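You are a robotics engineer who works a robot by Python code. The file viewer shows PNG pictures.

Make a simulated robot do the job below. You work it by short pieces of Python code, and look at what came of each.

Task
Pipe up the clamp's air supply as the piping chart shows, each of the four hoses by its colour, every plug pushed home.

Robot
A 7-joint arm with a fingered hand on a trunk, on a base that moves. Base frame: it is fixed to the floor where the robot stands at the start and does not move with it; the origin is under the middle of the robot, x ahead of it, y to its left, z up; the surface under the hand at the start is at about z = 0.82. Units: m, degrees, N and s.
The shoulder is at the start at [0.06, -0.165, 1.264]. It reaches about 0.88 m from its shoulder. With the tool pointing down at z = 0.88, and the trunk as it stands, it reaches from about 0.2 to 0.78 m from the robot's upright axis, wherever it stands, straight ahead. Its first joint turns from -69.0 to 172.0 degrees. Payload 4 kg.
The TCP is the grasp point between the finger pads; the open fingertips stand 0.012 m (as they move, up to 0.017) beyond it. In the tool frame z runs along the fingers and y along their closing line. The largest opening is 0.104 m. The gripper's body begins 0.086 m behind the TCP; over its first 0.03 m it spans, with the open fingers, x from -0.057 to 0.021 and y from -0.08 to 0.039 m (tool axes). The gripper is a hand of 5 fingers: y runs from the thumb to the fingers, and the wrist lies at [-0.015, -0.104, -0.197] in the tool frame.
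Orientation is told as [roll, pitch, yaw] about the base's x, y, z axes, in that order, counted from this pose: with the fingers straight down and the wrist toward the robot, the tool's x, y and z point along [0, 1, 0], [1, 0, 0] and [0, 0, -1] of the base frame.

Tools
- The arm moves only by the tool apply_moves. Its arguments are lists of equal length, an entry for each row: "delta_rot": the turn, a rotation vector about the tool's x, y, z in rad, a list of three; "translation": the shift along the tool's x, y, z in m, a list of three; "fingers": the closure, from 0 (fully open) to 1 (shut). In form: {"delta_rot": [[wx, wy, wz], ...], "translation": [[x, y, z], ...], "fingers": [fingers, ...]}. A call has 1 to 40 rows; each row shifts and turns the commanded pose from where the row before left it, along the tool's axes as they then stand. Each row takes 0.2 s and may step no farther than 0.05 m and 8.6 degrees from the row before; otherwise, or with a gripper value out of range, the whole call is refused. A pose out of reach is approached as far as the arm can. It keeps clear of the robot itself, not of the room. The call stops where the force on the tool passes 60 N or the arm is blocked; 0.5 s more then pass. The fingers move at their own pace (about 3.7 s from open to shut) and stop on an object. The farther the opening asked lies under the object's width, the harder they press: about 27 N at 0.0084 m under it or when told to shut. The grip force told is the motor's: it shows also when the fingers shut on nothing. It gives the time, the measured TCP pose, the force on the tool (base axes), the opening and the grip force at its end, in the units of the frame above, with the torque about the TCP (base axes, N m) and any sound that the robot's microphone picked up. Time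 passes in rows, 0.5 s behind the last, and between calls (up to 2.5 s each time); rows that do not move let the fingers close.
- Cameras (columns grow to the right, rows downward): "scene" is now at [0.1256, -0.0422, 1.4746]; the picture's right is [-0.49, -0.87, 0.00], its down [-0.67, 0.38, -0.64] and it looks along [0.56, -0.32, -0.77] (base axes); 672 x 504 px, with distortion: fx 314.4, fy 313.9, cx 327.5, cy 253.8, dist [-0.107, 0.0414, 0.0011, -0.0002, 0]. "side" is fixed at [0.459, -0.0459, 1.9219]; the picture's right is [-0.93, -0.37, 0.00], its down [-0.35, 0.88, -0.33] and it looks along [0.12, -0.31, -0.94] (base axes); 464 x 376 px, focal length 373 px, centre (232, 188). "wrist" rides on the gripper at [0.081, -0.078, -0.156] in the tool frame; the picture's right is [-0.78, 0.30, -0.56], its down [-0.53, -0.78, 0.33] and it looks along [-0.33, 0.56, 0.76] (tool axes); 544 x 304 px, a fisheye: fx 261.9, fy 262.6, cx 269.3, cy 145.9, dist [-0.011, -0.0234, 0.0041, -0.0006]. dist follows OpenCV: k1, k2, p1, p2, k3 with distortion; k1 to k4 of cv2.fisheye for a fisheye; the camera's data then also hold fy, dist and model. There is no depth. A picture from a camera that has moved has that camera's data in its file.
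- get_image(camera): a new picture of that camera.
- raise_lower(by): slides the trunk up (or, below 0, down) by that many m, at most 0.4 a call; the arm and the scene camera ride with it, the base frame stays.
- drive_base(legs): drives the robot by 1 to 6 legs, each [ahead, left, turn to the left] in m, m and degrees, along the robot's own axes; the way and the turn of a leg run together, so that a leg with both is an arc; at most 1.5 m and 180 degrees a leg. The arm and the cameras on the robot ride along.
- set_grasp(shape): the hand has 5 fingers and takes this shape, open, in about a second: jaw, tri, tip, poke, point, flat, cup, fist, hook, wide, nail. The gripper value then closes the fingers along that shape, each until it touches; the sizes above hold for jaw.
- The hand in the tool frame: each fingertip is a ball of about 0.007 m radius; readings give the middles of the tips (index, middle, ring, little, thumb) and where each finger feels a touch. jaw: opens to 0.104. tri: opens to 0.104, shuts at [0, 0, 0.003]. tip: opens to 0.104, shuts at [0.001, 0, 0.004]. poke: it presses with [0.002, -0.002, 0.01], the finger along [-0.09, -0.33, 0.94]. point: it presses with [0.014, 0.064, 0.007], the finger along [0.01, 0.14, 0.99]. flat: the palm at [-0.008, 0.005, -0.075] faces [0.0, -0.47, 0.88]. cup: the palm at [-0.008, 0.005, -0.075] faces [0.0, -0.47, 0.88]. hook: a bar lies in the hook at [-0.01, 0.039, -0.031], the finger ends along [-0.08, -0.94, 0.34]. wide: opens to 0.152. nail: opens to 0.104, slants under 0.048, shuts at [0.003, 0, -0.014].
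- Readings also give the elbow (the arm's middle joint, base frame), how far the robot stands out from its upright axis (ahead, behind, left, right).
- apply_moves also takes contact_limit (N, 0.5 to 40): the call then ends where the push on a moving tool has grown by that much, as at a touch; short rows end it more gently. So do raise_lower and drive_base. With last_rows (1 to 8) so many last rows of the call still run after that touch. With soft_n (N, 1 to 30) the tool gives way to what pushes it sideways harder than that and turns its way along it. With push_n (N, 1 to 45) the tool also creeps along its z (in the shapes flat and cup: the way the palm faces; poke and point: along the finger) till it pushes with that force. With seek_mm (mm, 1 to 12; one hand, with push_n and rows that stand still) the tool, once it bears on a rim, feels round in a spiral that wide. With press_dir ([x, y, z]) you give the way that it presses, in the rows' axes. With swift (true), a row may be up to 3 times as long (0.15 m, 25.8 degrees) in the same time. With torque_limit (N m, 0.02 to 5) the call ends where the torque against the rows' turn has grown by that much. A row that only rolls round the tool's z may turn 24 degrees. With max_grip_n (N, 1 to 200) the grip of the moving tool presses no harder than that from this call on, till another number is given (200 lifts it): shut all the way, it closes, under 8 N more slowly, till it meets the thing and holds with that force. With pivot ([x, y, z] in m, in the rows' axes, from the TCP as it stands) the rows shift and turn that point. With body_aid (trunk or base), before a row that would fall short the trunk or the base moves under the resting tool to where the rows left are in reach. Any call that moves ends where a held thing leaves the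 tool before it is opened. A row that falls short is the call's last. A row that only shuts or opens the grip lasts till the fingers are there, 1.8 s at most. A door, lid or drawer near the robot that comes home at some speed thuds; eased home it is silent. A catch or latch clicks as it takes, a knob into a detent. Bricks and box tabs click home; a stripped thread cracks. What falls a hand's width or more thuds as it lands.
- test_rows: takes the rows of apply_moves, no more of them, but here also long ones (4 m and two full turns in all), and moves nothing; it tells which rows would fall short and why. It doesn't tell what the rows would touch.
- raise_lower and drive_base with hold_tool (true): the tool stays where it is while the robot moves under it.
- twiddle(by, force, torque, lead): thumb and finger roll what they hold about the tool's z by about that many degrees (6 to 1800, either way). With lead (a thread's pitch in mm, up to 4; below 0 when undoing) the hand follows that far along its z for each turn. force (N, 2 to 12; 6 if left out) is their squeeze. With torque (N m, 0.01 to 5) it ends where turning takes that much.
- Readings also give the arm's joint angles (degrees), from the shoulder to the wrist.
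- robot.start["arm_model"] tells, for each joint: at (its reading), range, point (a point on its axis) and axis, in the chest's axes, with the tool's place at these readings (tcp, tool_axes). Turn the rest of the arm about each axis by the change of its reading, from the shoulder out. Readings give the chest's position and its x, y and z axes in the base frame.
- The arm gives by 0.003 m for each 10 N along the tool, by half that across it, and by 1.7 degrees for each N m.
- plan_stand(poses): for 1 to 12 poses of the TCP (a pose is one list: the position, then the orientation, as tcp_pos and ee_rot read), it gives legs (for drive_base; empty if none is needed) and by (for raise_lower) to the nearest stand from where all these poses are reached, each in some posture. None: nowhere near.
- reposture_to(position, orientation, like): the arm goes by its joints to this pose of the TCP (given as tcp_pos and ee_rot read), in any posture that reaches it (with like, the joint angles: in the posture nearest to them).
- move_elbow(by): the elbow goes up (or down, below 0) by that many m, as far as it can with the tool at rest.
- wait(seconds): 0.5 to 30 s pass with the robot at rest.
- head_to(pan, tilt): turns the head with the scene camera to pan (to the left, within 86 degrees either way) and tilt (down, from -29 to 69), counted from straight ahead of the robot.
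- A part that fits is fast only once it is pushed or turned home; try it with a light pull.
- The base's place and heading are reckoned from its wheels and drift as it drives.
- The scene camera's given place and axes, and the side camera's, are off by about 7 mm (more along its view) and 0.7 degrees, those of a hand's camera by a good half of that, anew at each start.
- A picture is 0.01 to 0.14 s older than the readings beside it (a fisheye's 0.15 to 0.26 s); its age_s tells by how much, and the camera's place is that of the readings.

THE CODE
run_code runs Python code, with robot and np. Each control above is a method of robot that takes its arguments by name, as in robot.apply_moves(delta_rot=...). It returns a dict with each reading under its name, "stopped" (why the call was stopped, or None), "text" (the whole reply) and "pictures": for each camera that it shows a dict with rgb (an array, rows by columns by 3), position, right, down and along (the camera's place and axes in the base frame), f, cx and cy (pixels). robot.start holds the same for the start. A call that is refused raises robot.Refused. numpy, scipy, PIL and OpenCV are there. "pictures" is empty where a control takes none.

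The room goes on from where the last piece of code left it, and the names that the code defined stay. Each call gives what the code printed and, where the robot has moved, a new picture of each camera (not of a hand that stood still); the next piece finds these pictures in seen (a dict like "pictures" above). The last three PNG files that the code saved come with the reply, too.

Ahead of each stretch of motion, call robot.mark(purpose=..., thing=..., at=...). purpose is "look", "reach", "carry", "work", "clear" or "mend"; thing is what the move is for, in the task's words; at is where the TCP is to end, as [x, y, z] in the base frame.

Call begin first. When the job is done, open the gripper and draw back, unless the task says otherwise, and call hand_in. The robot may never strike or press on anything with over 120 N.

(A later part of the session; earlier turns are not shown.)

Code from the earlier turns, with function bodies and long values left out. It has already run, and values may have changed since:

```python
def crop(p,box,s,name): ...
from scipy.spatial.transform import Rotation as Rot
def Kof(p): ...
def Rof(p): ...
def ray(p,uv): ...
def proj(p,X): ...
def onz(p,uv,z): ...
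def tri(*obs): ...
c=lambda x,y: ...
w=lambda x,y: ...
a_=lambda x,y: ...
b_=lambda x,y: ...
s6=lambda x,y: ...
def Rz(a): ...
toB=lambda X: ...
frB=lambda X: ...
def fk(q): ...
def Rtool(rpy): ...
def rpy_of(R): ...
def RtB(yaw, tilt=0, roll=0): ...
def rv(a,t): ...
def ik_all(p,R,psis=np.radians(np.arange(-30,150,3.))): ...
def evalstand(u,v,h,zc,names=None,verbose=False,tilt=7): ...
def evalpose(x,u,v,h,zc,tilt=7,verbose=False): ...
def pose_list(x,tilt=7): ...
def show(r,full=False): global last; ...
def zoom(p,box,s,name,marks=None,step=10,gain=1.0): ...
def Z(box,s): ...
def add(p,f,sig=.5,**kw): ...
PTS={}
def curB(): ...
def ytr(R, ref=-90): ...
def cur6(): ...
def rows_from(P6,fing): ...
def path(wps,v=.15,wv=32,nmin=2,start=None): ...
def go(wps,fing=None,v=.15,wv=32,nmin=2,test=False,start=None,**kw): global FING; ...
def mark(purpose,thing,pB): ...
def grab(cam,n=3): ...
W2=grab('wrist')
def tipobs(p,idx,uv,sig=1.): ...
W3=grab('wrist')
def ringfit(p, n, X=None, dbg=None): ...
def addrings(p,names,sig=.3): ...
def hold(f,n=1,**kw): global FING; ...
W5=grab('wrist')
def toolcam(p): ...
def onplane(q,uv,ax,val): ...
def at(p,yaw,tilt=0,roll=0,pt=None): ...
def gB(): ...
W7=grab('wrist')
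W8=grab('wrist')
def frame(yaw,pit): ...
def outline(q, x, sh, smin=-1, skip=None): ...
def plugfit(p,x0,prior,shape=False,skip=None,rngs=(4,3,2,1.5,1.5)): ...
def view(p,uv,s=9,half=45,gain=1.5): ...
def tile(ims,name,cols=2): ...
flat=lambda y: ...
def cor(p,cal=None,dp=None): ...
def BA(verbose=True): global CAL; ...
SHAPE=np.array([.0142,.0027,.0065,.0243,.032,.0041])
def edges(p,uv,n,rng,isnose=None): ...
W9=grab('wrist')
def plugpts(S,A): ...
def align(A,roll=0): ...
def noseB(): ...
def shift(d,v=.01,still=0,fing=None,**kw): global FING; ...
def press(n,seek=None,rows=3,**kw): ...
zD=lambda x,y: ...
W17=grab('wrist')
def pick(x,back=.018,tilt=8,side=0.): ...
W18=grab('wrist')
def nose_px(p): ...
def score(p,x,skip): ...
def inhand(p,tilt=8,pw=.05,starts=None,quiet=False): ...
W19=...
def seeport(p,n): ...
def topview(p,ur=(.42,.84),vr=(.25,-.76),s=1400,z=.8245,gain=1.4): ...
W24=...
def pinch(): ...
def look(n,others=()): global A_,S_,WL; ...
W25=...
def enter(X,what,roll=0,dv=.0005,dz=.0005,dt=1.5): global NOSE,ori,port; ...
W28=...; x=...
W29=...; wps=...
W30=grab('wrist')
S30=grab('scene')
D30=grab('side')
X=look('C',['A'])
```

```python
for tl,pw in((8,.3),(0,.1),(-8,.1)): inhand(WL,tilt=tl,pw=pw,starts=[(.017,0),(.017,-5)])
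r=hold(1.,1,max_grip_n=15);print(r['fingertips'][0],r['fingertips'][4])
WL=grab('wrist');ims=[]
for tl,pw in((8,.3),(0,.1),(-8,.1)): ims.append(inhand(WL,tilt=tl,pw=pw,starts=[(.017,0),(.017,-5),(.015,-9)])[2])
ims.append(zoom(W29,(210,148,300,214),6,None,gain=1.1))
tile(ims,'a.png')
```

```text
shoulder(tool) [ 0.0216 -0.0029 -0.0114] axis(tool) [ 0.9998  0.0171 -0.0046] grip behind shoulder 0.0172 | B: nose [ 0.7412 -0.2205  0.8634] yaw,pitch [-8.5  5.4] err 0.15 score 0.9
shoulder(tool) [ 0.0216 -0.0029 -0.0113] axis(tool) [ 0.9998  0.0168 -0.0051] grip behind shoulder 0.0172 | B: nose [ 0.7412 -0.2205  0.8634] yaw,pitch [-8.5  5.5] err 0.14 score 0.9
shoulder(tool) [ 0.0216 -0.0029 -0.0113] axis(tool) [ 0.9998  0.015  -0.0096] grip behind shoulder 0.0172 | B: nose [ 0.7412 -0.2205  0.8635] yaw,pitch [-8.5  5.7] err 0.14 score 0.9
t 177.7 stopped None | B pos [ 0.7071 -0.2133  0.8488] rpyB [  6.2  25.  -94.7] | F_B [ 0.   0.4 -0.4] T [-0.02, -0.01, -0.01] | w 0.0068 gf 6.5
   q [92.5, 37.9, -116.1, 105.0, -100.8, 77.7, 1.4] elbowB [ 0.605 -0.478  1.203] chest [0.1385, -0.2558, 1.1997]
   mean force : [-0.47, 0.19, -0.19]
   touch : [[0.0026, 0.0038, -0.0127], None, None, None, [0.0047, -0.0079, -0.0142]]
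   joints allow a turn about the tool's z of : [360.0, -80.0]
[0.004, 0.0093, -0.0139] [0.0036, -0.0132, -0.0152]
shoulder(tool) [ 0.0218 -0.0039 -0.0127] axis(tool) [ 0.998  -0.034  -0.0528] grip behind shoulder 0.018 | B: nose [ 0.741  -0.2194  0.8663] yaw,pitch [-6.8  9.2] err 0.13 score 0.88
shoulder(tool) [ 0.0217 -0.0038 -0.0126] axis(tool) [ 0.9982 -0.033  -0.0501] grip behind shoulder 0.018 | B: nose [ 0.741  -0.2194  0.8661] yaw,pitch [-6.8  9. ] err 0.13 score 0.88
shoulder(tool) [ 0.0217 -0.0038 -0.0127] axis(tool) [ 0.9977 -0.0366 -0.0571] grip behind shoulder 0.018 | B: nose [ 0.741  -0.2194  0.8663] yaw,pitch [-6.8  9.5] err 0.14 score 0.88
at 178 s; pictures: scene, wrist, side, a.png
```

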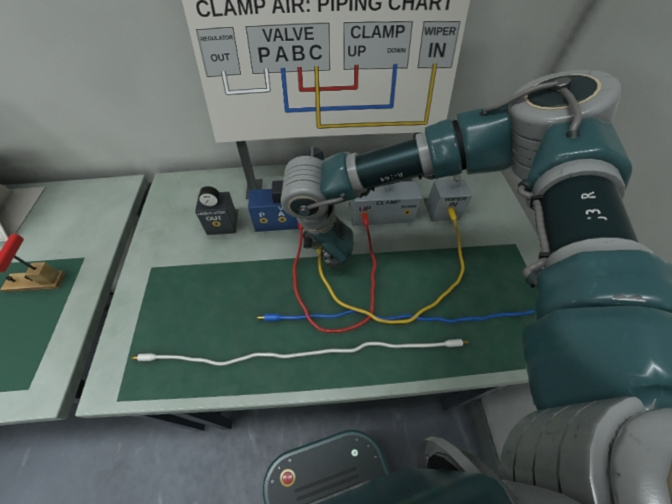

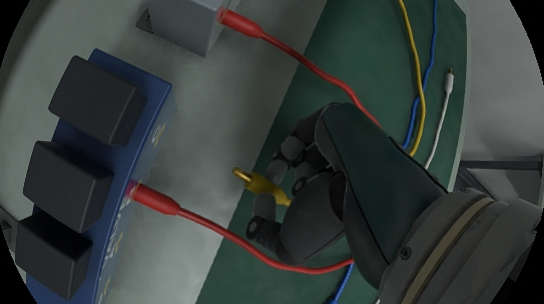

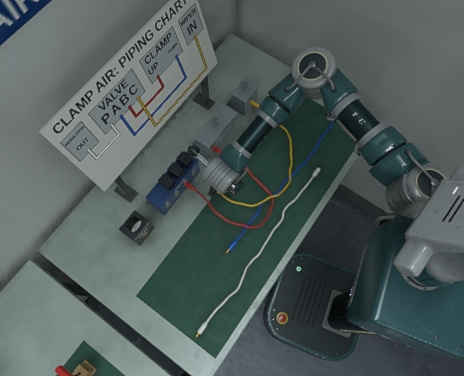

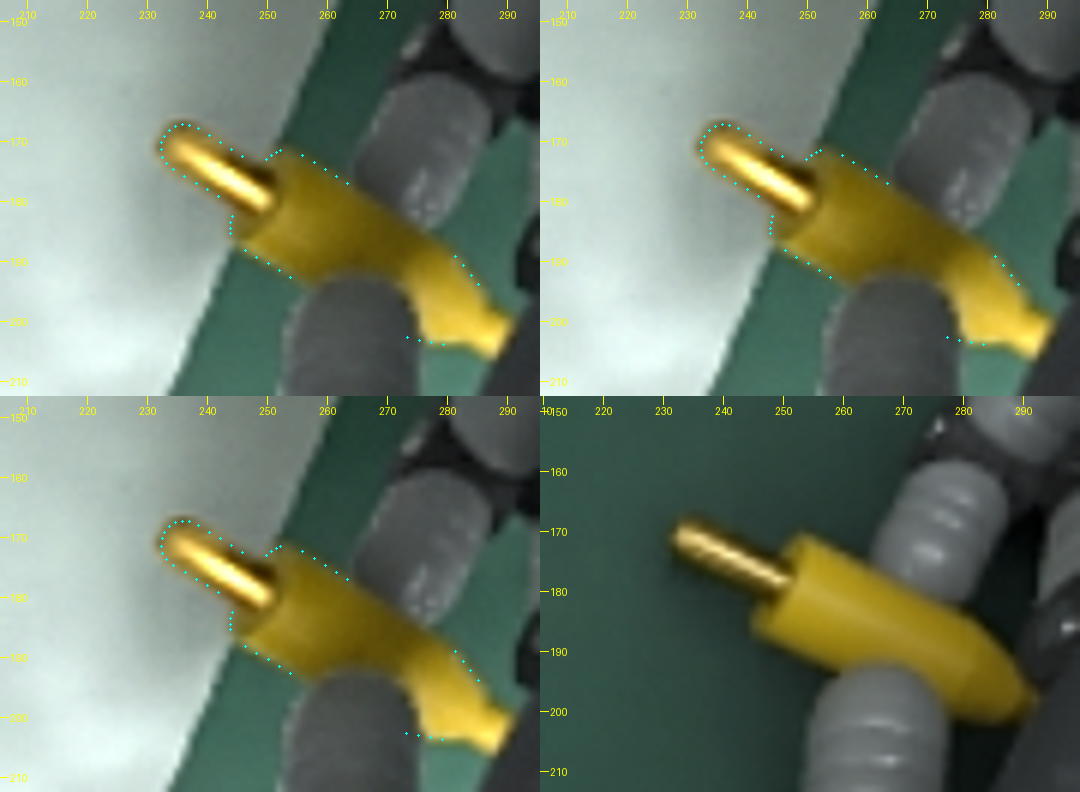

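```python
r=hold(1.,2,max_grip_n=200);print(r['text'])
WL=grab('wrist',2);S_,A_,im=inhand(WL,tilt=-2,pw=.15,starts=[(.017,0),(.017,-5),(.015,-9)]);im.save('a.png')
```

```text
t 178.2 stopped None | B pos [ 0.7071 -0.2133  0.8488] rpyB [  6.2  25.  -94.7] | F_B [ 0.4 -0.7 -1. ] T [-0.03, -0.03, -0.01] | w 0.006 gf 12.0
   q [92.5, 37.9, -116.1, 105.0, -100.8, 77.7, 1.4] elbowB [ 0.605 -0.478  1.203] chest [0.1385, -0.2558, 1.1997]
   mean force : [0.0, 0.46, -0.29]
   touch : [[0.0018, 0.0044, -0.0119], None, None, None, [0.0031, -0.0073, -0.0142]]
   joints allow a turn about the tool's z of : [360.0, -80.0]
clock: 178.2
tcp_pos: [0.6352, -0.3769, 0.8488]
ee_rot: [6.2, 25.0, -108.6]
contact_force: [0.2, -0.8, -1.0]
mean force: [0.0, 0.46, -0.29]
wrist_torque: [-0.03, -0.03, -0.01]
grip_width: 0.006
gripper_force: 12.0
shape: nail
fingertips: [[0.004, 0.0091, -0.0137], [-0.0076, -0.0027, -0.0586], [-0.0248, -0.0042, -0.065], [-0.0374, -0.0051, -0.07], [0.0036, -0.0132, -0.0152]]
touch: [[0.0018, 0.0044, -0.0119], -, -, -, [0.0031, -0.0073, -0.0142]]
joint angles: [92.5, 37.9, -116.1, 105.0, -100.8, 77.7, 1.4]
elbow: [0.472, -0.6097, 1.203]
joints allow a turn about the tool's z of: [360.0, -80.0]
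trunk travel left (down, up): [-0.694, 0.216]
robot x, y, heading: [0.1349, -0.2514, -0.2]
stands out: [0.521, 0.24, 0.24, 0.438]
chest position: [0.1385, -0.2558, 1.1997]
chest axes: [[1.0, -0.0016, -0.0027], [0.0016, 1.0, 0.0024], [0.0027, -0.0024, 1.0]]
head pan, tilt: [-17.9, 55.9]
shoulder(tool) [ 0.0216 -0.0042 -0.0131] axis(tool) [ 0.9951 -0.0593 -0.0796] grip behind shoulder 0.0179 | B: nose [ 0.7408 -0.219   0.8672] yaw,pitch [-6.2 11.2] err 0.15 score 0.84
at 178 s; pictures: scene, wrist, side, a.png
```

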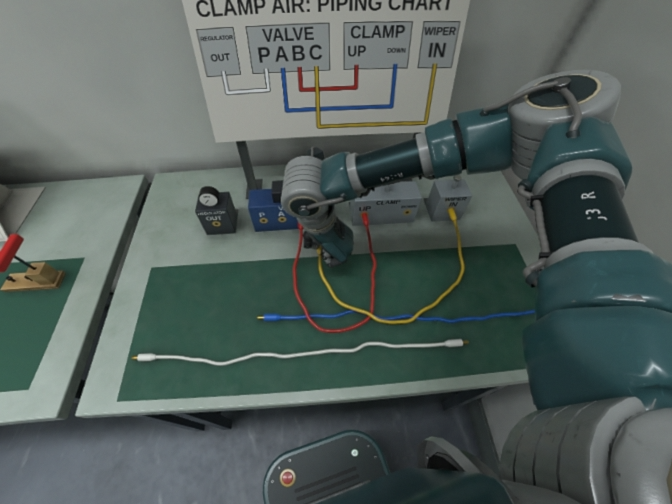

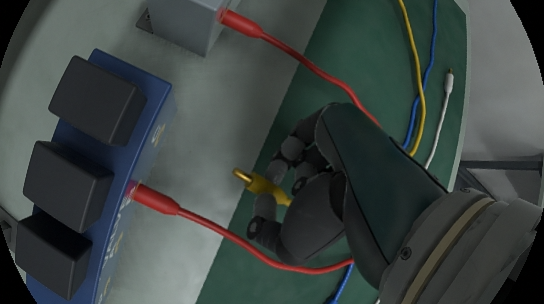

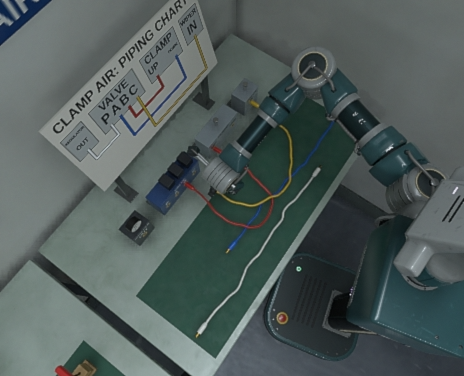

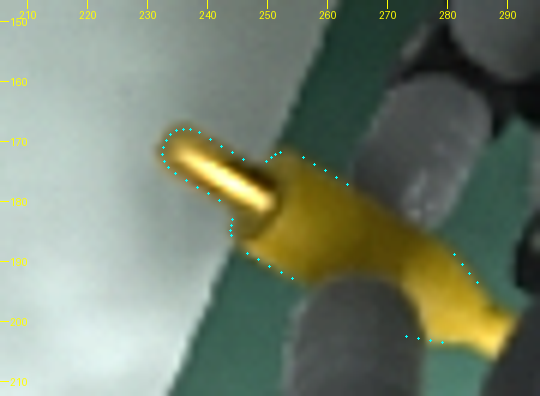

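```python
port=X+[0,.0003,0];NOSE=S_+A_*SHAPE[0];ori=align(A_,25);ori=(ori[0],ori[1]+2,25);print(ori)
r=go([at(port+[-.021,0,0],*ori,pt=NOSE)],v=.06,max_grip_n=16);print(noseB()-port)
WL=grab('wrist',2);S_,A_,im=inhand(WL,tilt=-4,pw=.15,starts=[(.017,0),(.017,-5),(.017,-11)]);im.save('b.png')
```

```text
(np.float64(-93.74850023333768), np.float64(-4.159472587320477), 25)
t 179.8 stopped None | B pos [ 0.7405 -0.2164  0.8464] rpyB [ -4.1  25.2 -93.9] | F_B [-0.9 -1.1 -0.4] T [0.03, 0.0, -0.04] | w 0.0058 gf 7.1
   q [90.7, 36.4, -113.5, 91.5, -90.6, 79.1, -19.2] elbowB [ 0.608 -0.473  1.197] chest [0.1387, -0.2559, 1.1997]
   touch : [[0.0021, 0.0031, -0.0114], None, None, None, [0.003, -0.008, -0.0131]]
   joints allow a turn about the tool's z of : [360.0, -210.0]
[-0.0199 -0.0003  0.0005]
shoulder(tool) [ 0.0186 -0.0052 -0.0123] axis(tool) [ 0.9933 -0.0859 -0.0776] grip behind shoulder 0.0157 | B: nose [ 0.774  -0.2175  0.8591] yaw,pitch [0.4 2.4] err 0.25 score 0.82
at 180 s; pictures: scene, wrist, side, b.png
```

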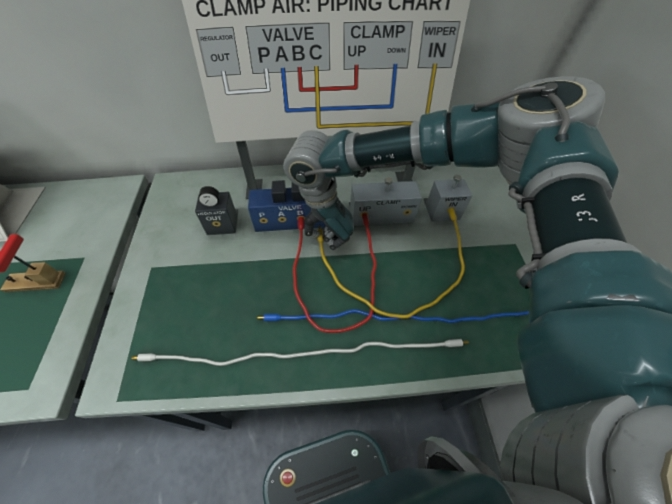

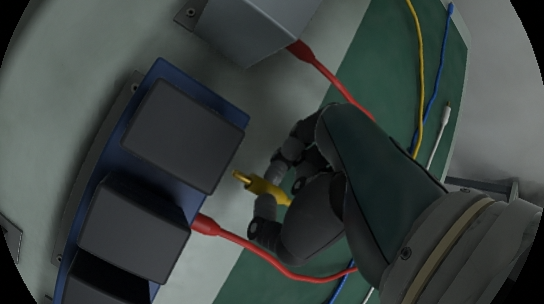

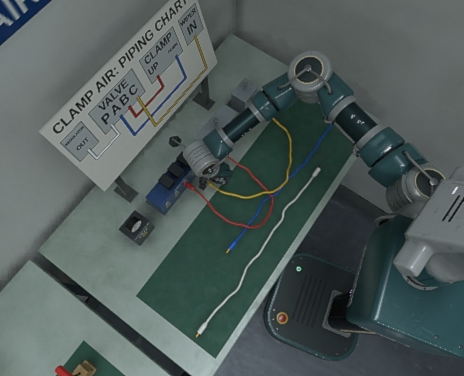

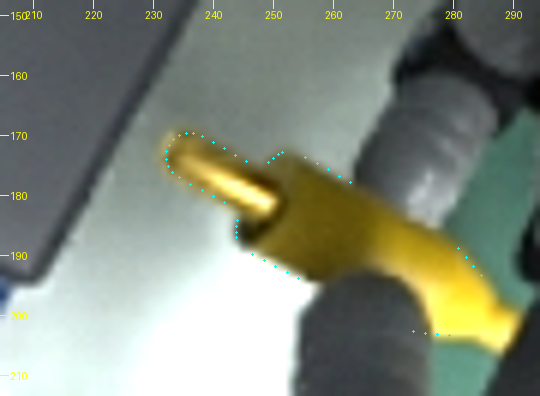

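```python
CT=[]
for p in (W2,W3,W5,W7,W8,W9,W17,W18,W19,W24,W25,W28,W29,W30,WL):
    t=p['Rt'].T@(p['position']-p['tcp']);R=p['Rt'].T@Rof(p);CT.append((t,R));print(t,np.degrees(Rot.from_matrix(R@CT[0][1].T).as_rotvec()).round(2))
print(WL['tips'][[0,4]])
```

```text
[ 0.0812 -0.0761 -0.1558] [0. 0. 0.]
[ 0.0821 -0.0759 -0.1559] [-0.07  0.13  0.19]
[ 0.0819 -0.0771 -0.155 ] [-0.1   0.35 -0.15]
[ 0.0793 -0.0759 -0.1551] [ 0.1   0.35 -0.08]
[ 0.0808 -0.0759 -0.1565] [ 0.06  0.24 -0.18]
[ 0.0819 -0.0756 -0.1549] [-0.05  0.12 -0.01]
[ 0.0811 -0.0795 -0.1564] [-0.08  0.26  0.15]
[ 0.082  -0.0787 -0.1559] [-0.01  0.11 -0.03]
[ 0.0815 -0.0784 -0.1559] [ 0.08  0.21 -0.07]
[ 0.0832 -0.0786 -0.1552] [ 0.    0.14 -0.09]
[ 0.0812 -0.0783 -0.1555] [-0.01  0.31 -0.  ]
[ 0.08   -0.0766 -0.1563] [-0.02  0.09  0.12]
[ 0.0801 -0.0765 -0.1555] [-0.12  0.3  -0.06]
[ 0.0809 -0.0765 -0.1553] [-0.02  0.06 -0.12]
[ 0.08   -0.0773 -0.1558] [0.16 0.32 0.04]
[[ 0.0025  0.0084 -0.013 ]
 [ 0.0036 -0.0132 -0.0152]]
at 180 s; pictures: none, as the robot has not moved
```

```python
def enter(X,what,roll=0,dv=.0003,dz=.0003,dt=1.5,grip=16):
    global port,NOSE,ori
    port=X+[0,dv,dz];NOSE=S_+A_*SHAPE[0];ori=align(A_,roll);ori=(ori[0],ori[1]+dt,roll);print('ori',np.round(ori,1))
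    r=go([at(port+[-.004,0,0],*ori,pt=NOSE)],v=.06);print('nose-port',noseB()-port)
    if r['stopped'] or np.abs((noseB()-port)[1:]).max()>.003 or np.linalg.norm(r['contact_force'])>2.5: print('CHECK');return r
    mark('work',what,at(port+[.016,0,0],*ori,pt=NOSE))
    r=press(11,seek=4,max_grip_n=grip)
    Wn=grab('wrist');Sn=grab('scene');tile([zoom(p,(225,145,315,235),6,None,gain=2.2) for p in(WL,Wn)]+[view(Sn,proj(cor(Sn),frB([port,noseB(),gB()])),8,33,gain=2)],'a.png',3)
    return r
r=enter(X,'yellow hose plug into valve port C',roll=25,dt=3,grip=200)
```

```text
ori [-95.4  -3.8  25. ]
t 181.1 stopped None | B pos [ 0.758  -0.2172  0.8452] rpyB [ -4.1  25.1 -95.1] | F_B [-0.3  0.3  0. ] T [-0.03, 0.02, -0.01] | w 0.0058 gf 8.0
   q [90.3, 35.1, -112.9, 86.8, -89.6, 79.7, -21.5] elbowB [ 0.613 -0.462  1.192] chest [0.1388, -0.2559, 1.1997]
   touch : [[0.0014, 0.0039, -0.0112], None, None, None, [0.0026, -0.0078, -0.0131]]
   joints allow a turn about the tool's z of : [360.0, -210.0]
nose-port [-0.0054 -0.0001 -0.001 ]
t 198.3 stopped None | B pos [ 0.7662 -0.2211  0.8436] rpyB [ -2.7  25.1 -96.1] | F_B [-7.4  1.2  2.5] T [-0.02, -0.09, -0.04] | w 0.0048 gf 26.9
   q [89.3, 35.1, -112.2, 85.2, -91.0, 79.5, -20.8] elbowB [ 0.614 -0.463  1.19 ] chest [0.1375, -0.2551, 1.2022]
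   mean force : [-5.46, 1.57, 0.13]
   touch : [[0.0018, 0.0038, -0.0091], None, None, None, [0.0023, -0.0076, -0.0106]]
   joints allow a turn about the tool's z of : [360.0, -210.0]
   the tool went since the first touch : [0.0031, -0.004, -0.0029]
   nose-port [ 0.0024 -0.0049 -0.0018] tips [0.0036, 0.0086, -0.0133] [0.0033, -0.0125, -0.0148]
at 198 s; pictures: scene, wrist, side, a.png
```

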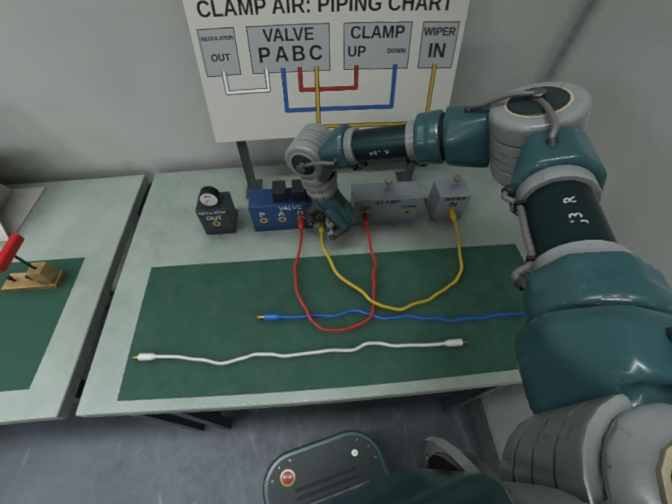

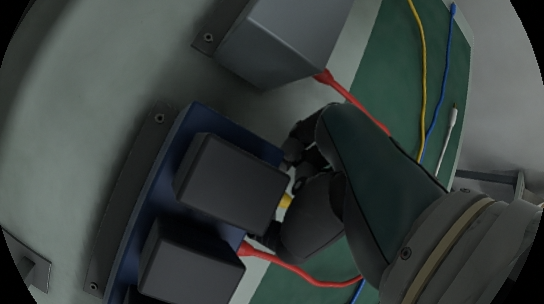

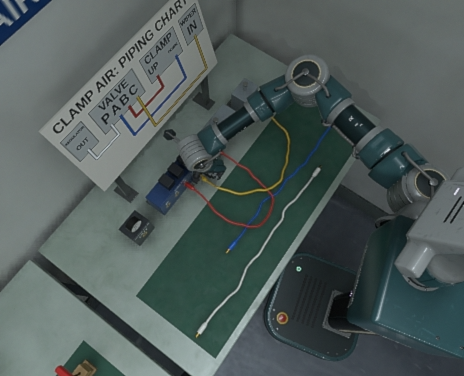

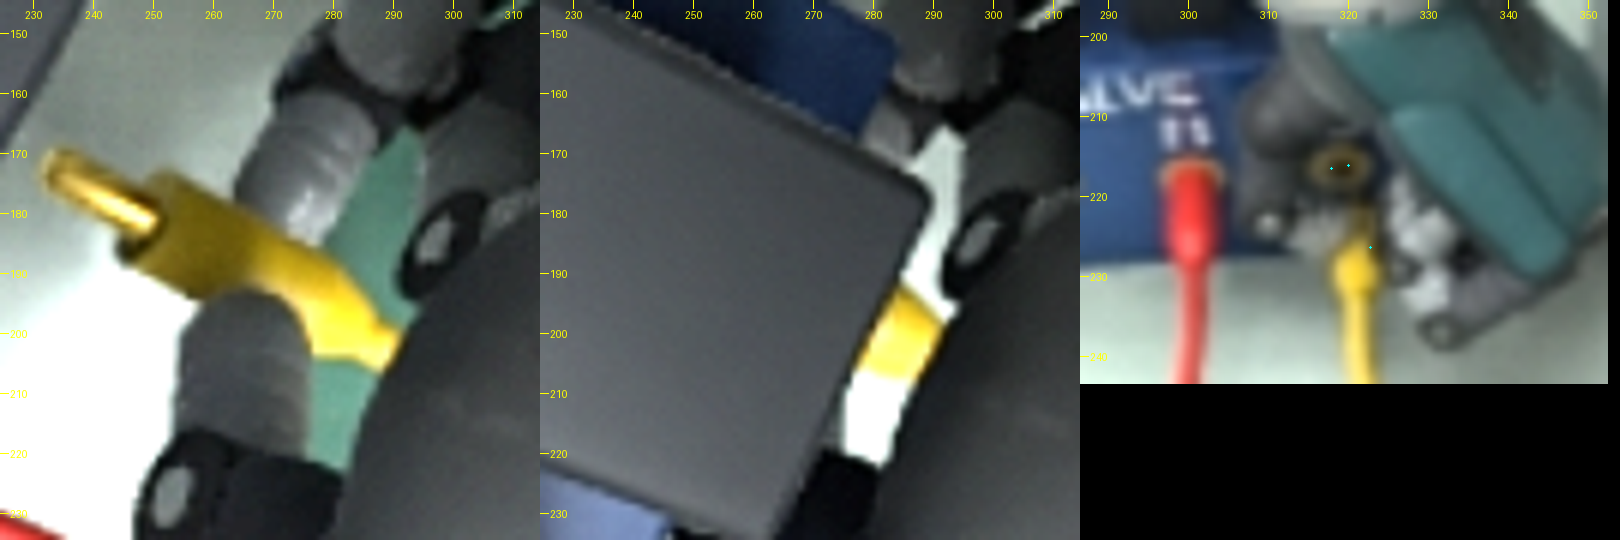

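```python
S31=grab('scene',8);D31=grab('side',8);W31=grab('wrist')
def gam(p,g=.55): return dict(p,rgb=(255*(p['rgb']/255.)**g).astype(np.uint8))
tile([zoom(gam(S31),(293,205,338,245),16,None,step=5),zoom(gam(D31),(180,160,225,200),16,None,step=5,marks=proj(cor(D31),frB([port,gB()])))],'a.png')
q=cor(S31);print(proj(q,PTS['C']),proj(q,PTS['B']));print([proj(q,PTS['C']+frB(d))-proj(q,PTS['C']) for d in np.eye(3)*.01])
```

```text
[319.1451 216.4436] [300.5716 217.5522]
[array([-0.2613, -3.2668]), array([-4.3845,  0.2643]), array([-0.1114, -2.9372])]
at 198 s; pictures: a.png
```

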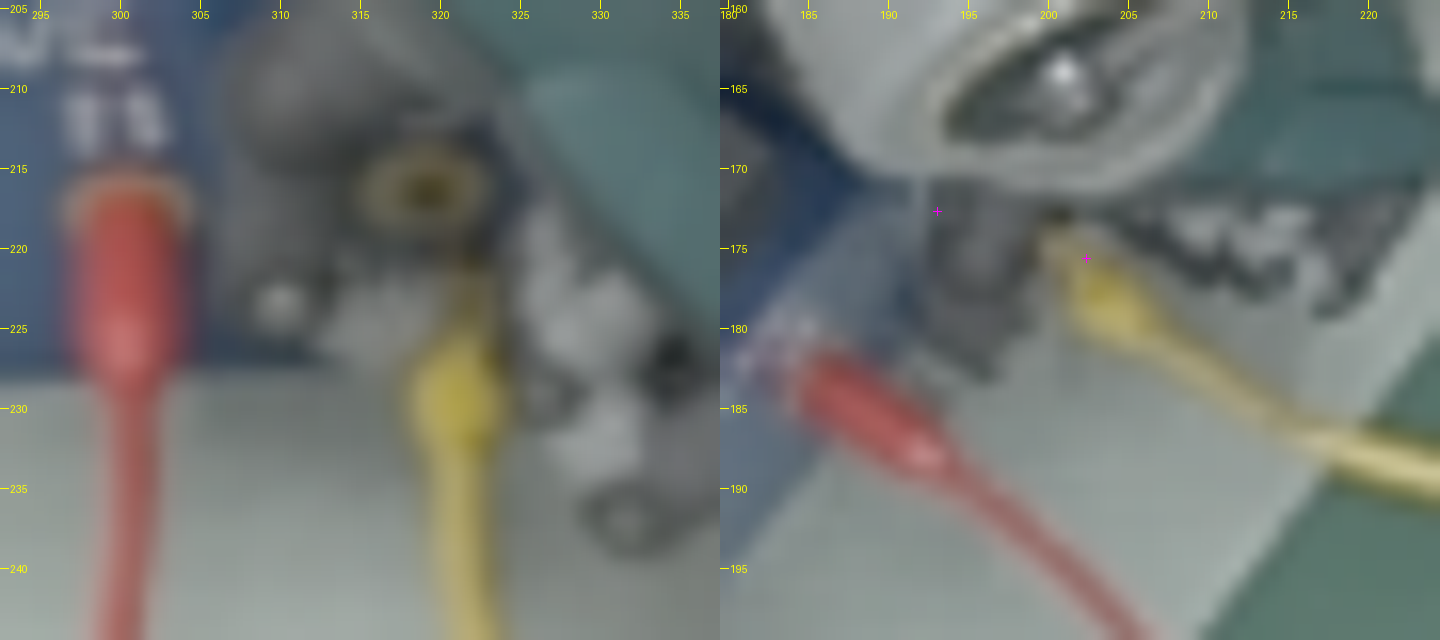

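```python
g=gB();mark('mend','yellow hose plug at valve port C',at([g[0]-.028,-.2195,.859],-93,2,25))
r=go([at(g+[-.008,0,0],-96,-2.5,25),at([g[0]-.029,-.2195,.859],-93,2,25)],v=.05,max_grip_n=18);print(r['fingertips'][0],r['fingertips'][4])
WL=grab('wrist');S32=grab('scene',6)
inhand(WL,tilt=0,pw=.3,starts=[(.017,0),(.015,8),(.017,-8)])
S_,A_,im=inhand(WL,tilt=8,pw=.3,starts=[(.017,0),(.015,8),(.017,-8)])
tile([im,zoom(gam(S32),(296,208,341,248),16,None,step=5,marks=proj(cor(S32),np.r_[plugpts(S_,A_),[frB(X)]]))],'a.png')
```

```text
t 199.9 stopped None | B pos [ 0.7411 -0.213   0.8439] rpyB [  1.7  25.2 -93.3] | F_B [-0.4  0.4 -0.6] T [-0.01, -0.01, 0.01] | w 0.0051 gf 8.1
   q [90.3, 36.6, -113.3, 95.0, -96.4, 78.2, -11.9] elbowB [ 0.611 -0.472  1.192] chest [0.1382, -0.2538, 1.2017]
   touch : [[0.0034, 0.0043, -0.0092], None, None, None, [0.003, -0.0082, -0.0128]]
   joints allow a turn about the tool's z of : [360.0, -90.0]
[0.0043, 0.009, -0.013] [0.0037, -0.0133, -0.0148]
shoulder(tool) [ 0.0168 -0.0042 -0.0099] axis(tool) [ 0.9963 -0.0345  0.079 ] grip behind shoulder 0.0129 | B: nose [ 0.7717 -0.2147  0.8546] yaw,pitch [-0.3 -1.7] err 0.15 score 0.88
shoulder(tool) [ 0.0168 -0.0043 -0.0101] axis(tool) [ 0.9965 -0.0364  0.0754] grip behind shoulder 0.013 | B: nose [ 0.7717 -0.2147  0.8549] yaw,pitch [-0.3 -1.5] err 0.14 score 0.88
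at 200 s; pictures: scene, wrist, side, a.png
```

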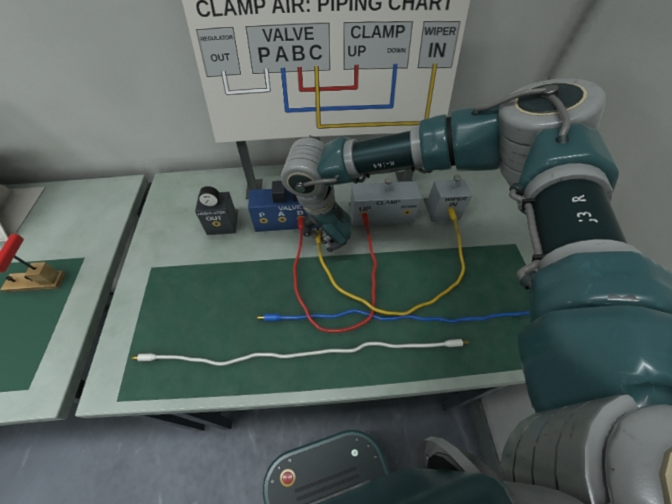

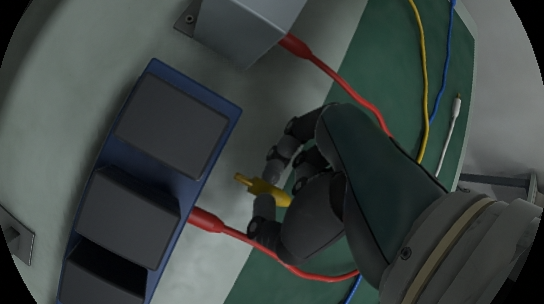

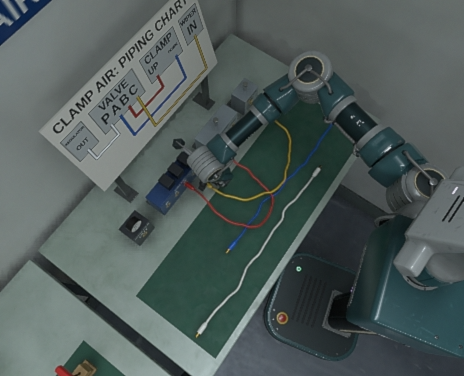

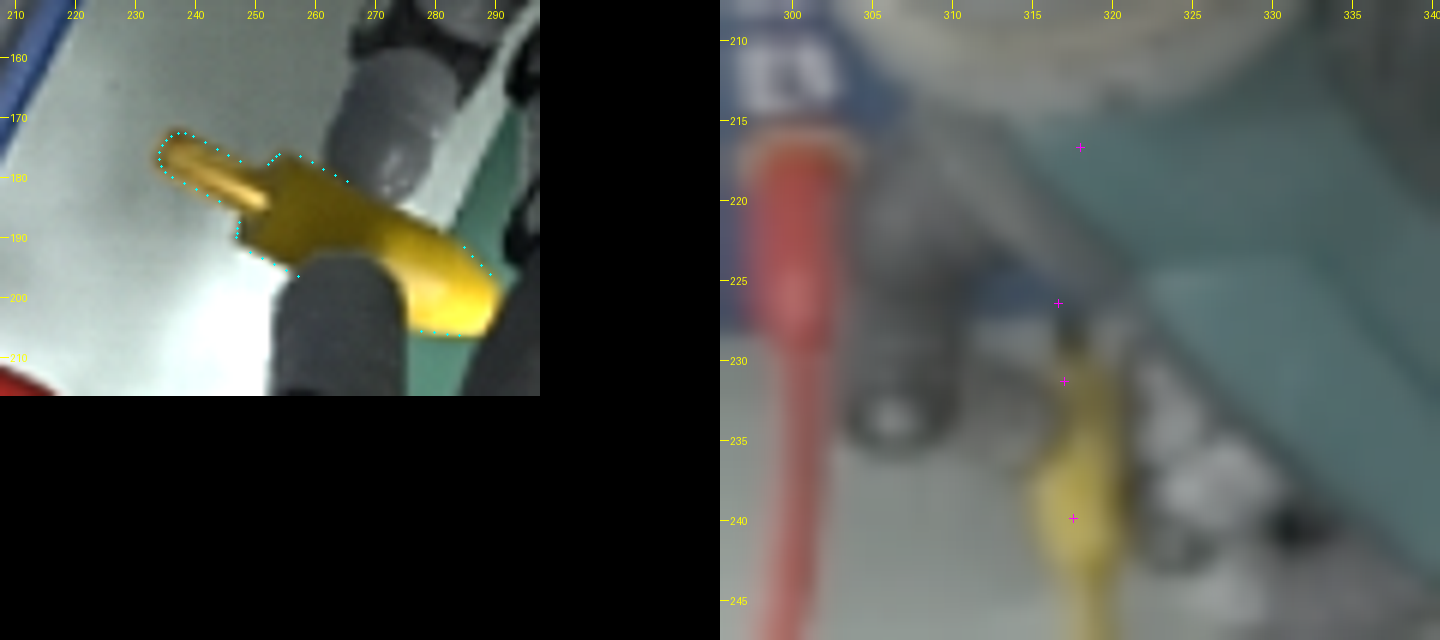

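```python
port=X+[0,0,.0008];NOSE=S_+A_*SHAPE[0];ori=(-93.,2.5,25)
mark('work','yellow hose plug into valve port C',at(port+[.016,0,0],*ori,pt=NOSE))
r=go([at(port+[-.005,0,0],*ori,pt=NOSE),at(port+[.011,0,0],*ori,pt=NOSE)],v=.018,contact_limit=4);print(noseB()-port,r['fingertips'][0],r['fingertips'][4])
S33=grab('scene',8);W33=grab('wrist')
tile([zoom(W33,(225,145,315,235),6,None,gain=2),zoom(gam(S33),(293,205,338,245),16,None,step=5)],'a.png');print(proj(cor(S33),PTS['C']))
```

```text
t 202.7 stopped stopped in row 12: the force on the tool changed by as much as was asked; the commanded pose now lies on the row's line, as far along as the tool got | B pos [ 0.7667 -0.2171  0.8477] rpyB [  2.5  24.7 -92.9] | F_B [-3.4 -0.7 -0.7] T [0.02, 0.01, 0.01] | w 0.0044 gf 12.6
   q [90.3, 35.7, -112.7, 90.0, -96.1, 78.5, -15.8] elbowB [ 0.613 -0.47   1.197] chest [0.1377, -0.2537, 1.2016]
   touch : [[0.0082, 0.0044, -0.0079], None, None, None, [0.0069, -0.0082, -0.0085]]
   joints allow a turn about the tool's z of : [360.0, -210.0]
   stopped in row 12 : the force on the tool changed by as much as was asked; the commanded pose now lies on the row's line, as far along as the tool got
[ 0.0002  0.0006 -0.0003] [0.0071, 0.0084, -0.0116] [0.0037, -0.0133, -0.0148]
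[319.1549 216.6084]
at 204 s; pictures: scene, wrist, side, a.png
```

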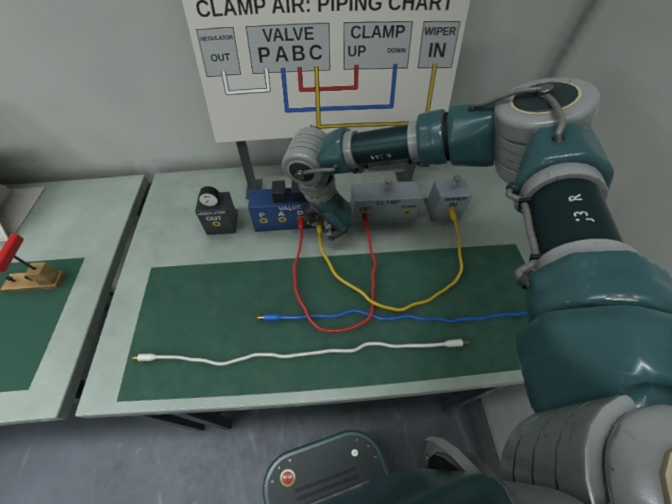

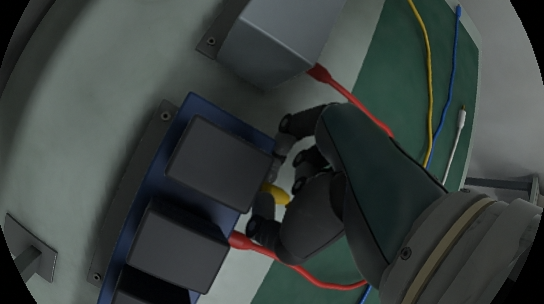

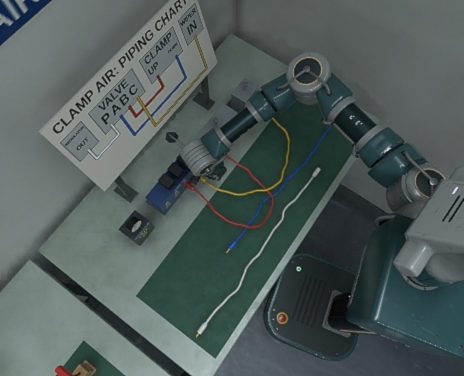

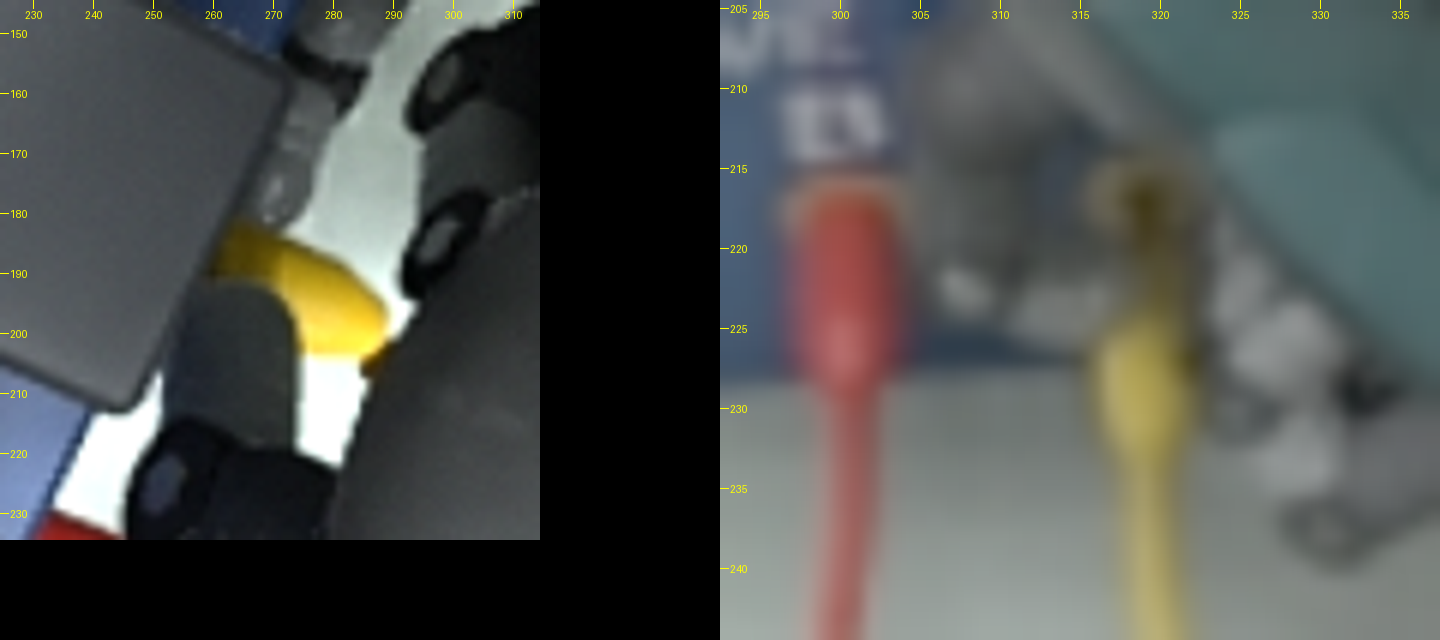

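```python
r=press(11,seek=2.5)
S34=grab('scene',8);W34=grab('wrist')
tile([zoom(W34,(225,145,315,235),6,None,gain=2),zoom(gam(S34),(293,205,338,245),16,None,step=5)],'a.png');print(proj(cor(S34),PTS['C']))
```

```text
t 208.7 stopped stopped in row 3: it sank and bears again, or is held from two sides; the commanded pose is now the measured one | B pos [ 0.7791 -0.2174  0.8498] rpyB [  6.1  25.1 -93.1] | F_B [-2.1 -0.2  0. ] T [-0.01, -0.04, 0.02] | w 0.0044 gf 17.6
   q [90.2, 35.6, -112.7, 89.8, -98.6, 77.4, -13.1] elbowB [ 0.613 -0.47   1.197] chest [0.1379, -0.2537, 1.2017]
   mean force : [-5.67, 1.28, 0.8]
   touch : [[0.0025, 0.0049, -0.0101], None, None, None, [0.0028, -0.0078, -0.011]]
   joints allow a turn about the tool's z of : [360.0, -90.0]
   the tool went since the first touch : [0.0062, -0.0017, 0.0001]
   stopped in row 3 : it sank and bears again, or is held from two sides; the commanded pose is now the measured one
   nose-port [ 0.0119 -0.0006  0.0035] tips [0.0038, 0.0091, -0.0127] [0.0024, -0.0128, -0.015]
[319.0978 216.6008]
at 209 s; pictures: scene, wrist, side, a.png
```

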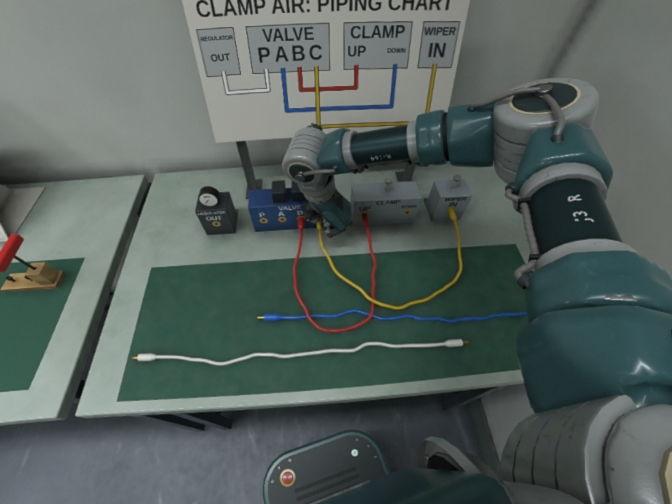

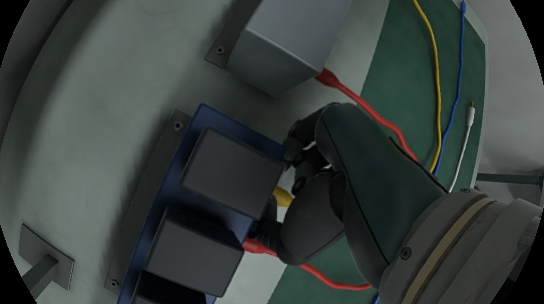

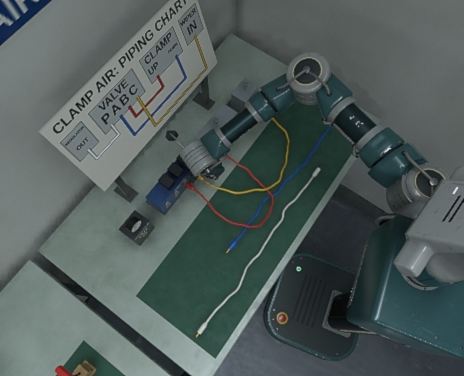

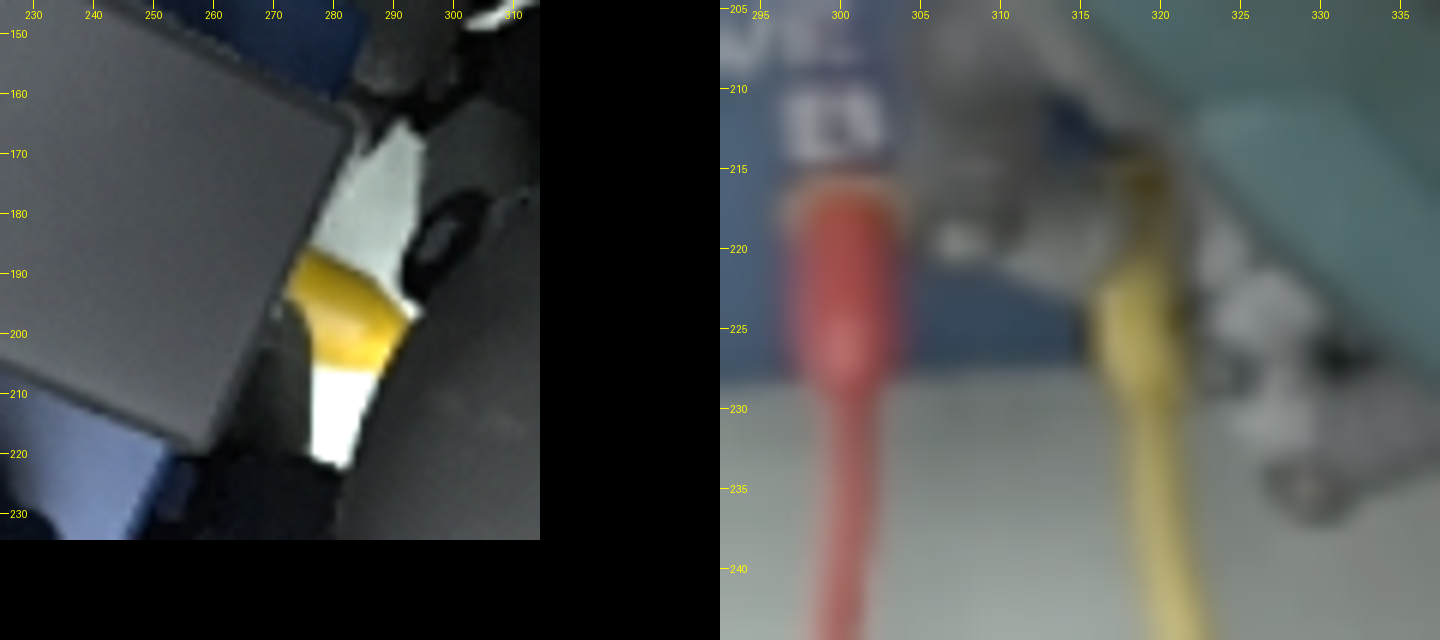

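```python
def home(d=.015,tilt=9.5,**kw):
    s=cur6();g=gB()
    r=go([at(g+[.003,0,0],s[3],tilt,s[5]),at(g+[d,0,0],s[3],tilt,s[5])],v=.012,wv=10,contact_limit=20,**kw);print('nose-port',noseB()-port);return r
r=home(.015)
S35=grab('scene',8);W35=grab('wrist')
tile([zoom(W35,(225,145,315,235),6,None,gain=2),zoom(gam(S35),(293,205,338,245),16,None,step=5)],'a.png')
```

```text
t 211.0 stopped None | B pos [ 0.7879 -0.2163  0.8495] rpyB [  9.5  25.  -93.1] | F_B [-16.9  -0.3   1.6] T [-0.05, -0.18, 0.0] | w 0.0045 gf 18.2
   q [90.0, 35.1, -113.1, 89.2, -101.2, 76.5, -10.5] elbowB [ 0.613 -0.466  1.191] chest [0.1349, -0.2536, 1.2009]
   touch : [[0.0011, 0.0043, -0.0102], None, None, None, [0.0014, -0.0082, -0.0121]]
   joints allow a turn about the tool's z of : [360.0, -80.0]
   heard : snap
nose-port [ 0.0199 -0.0003  0.0048]
at 211 s; pictures: scene, wrist, side, a.png
```

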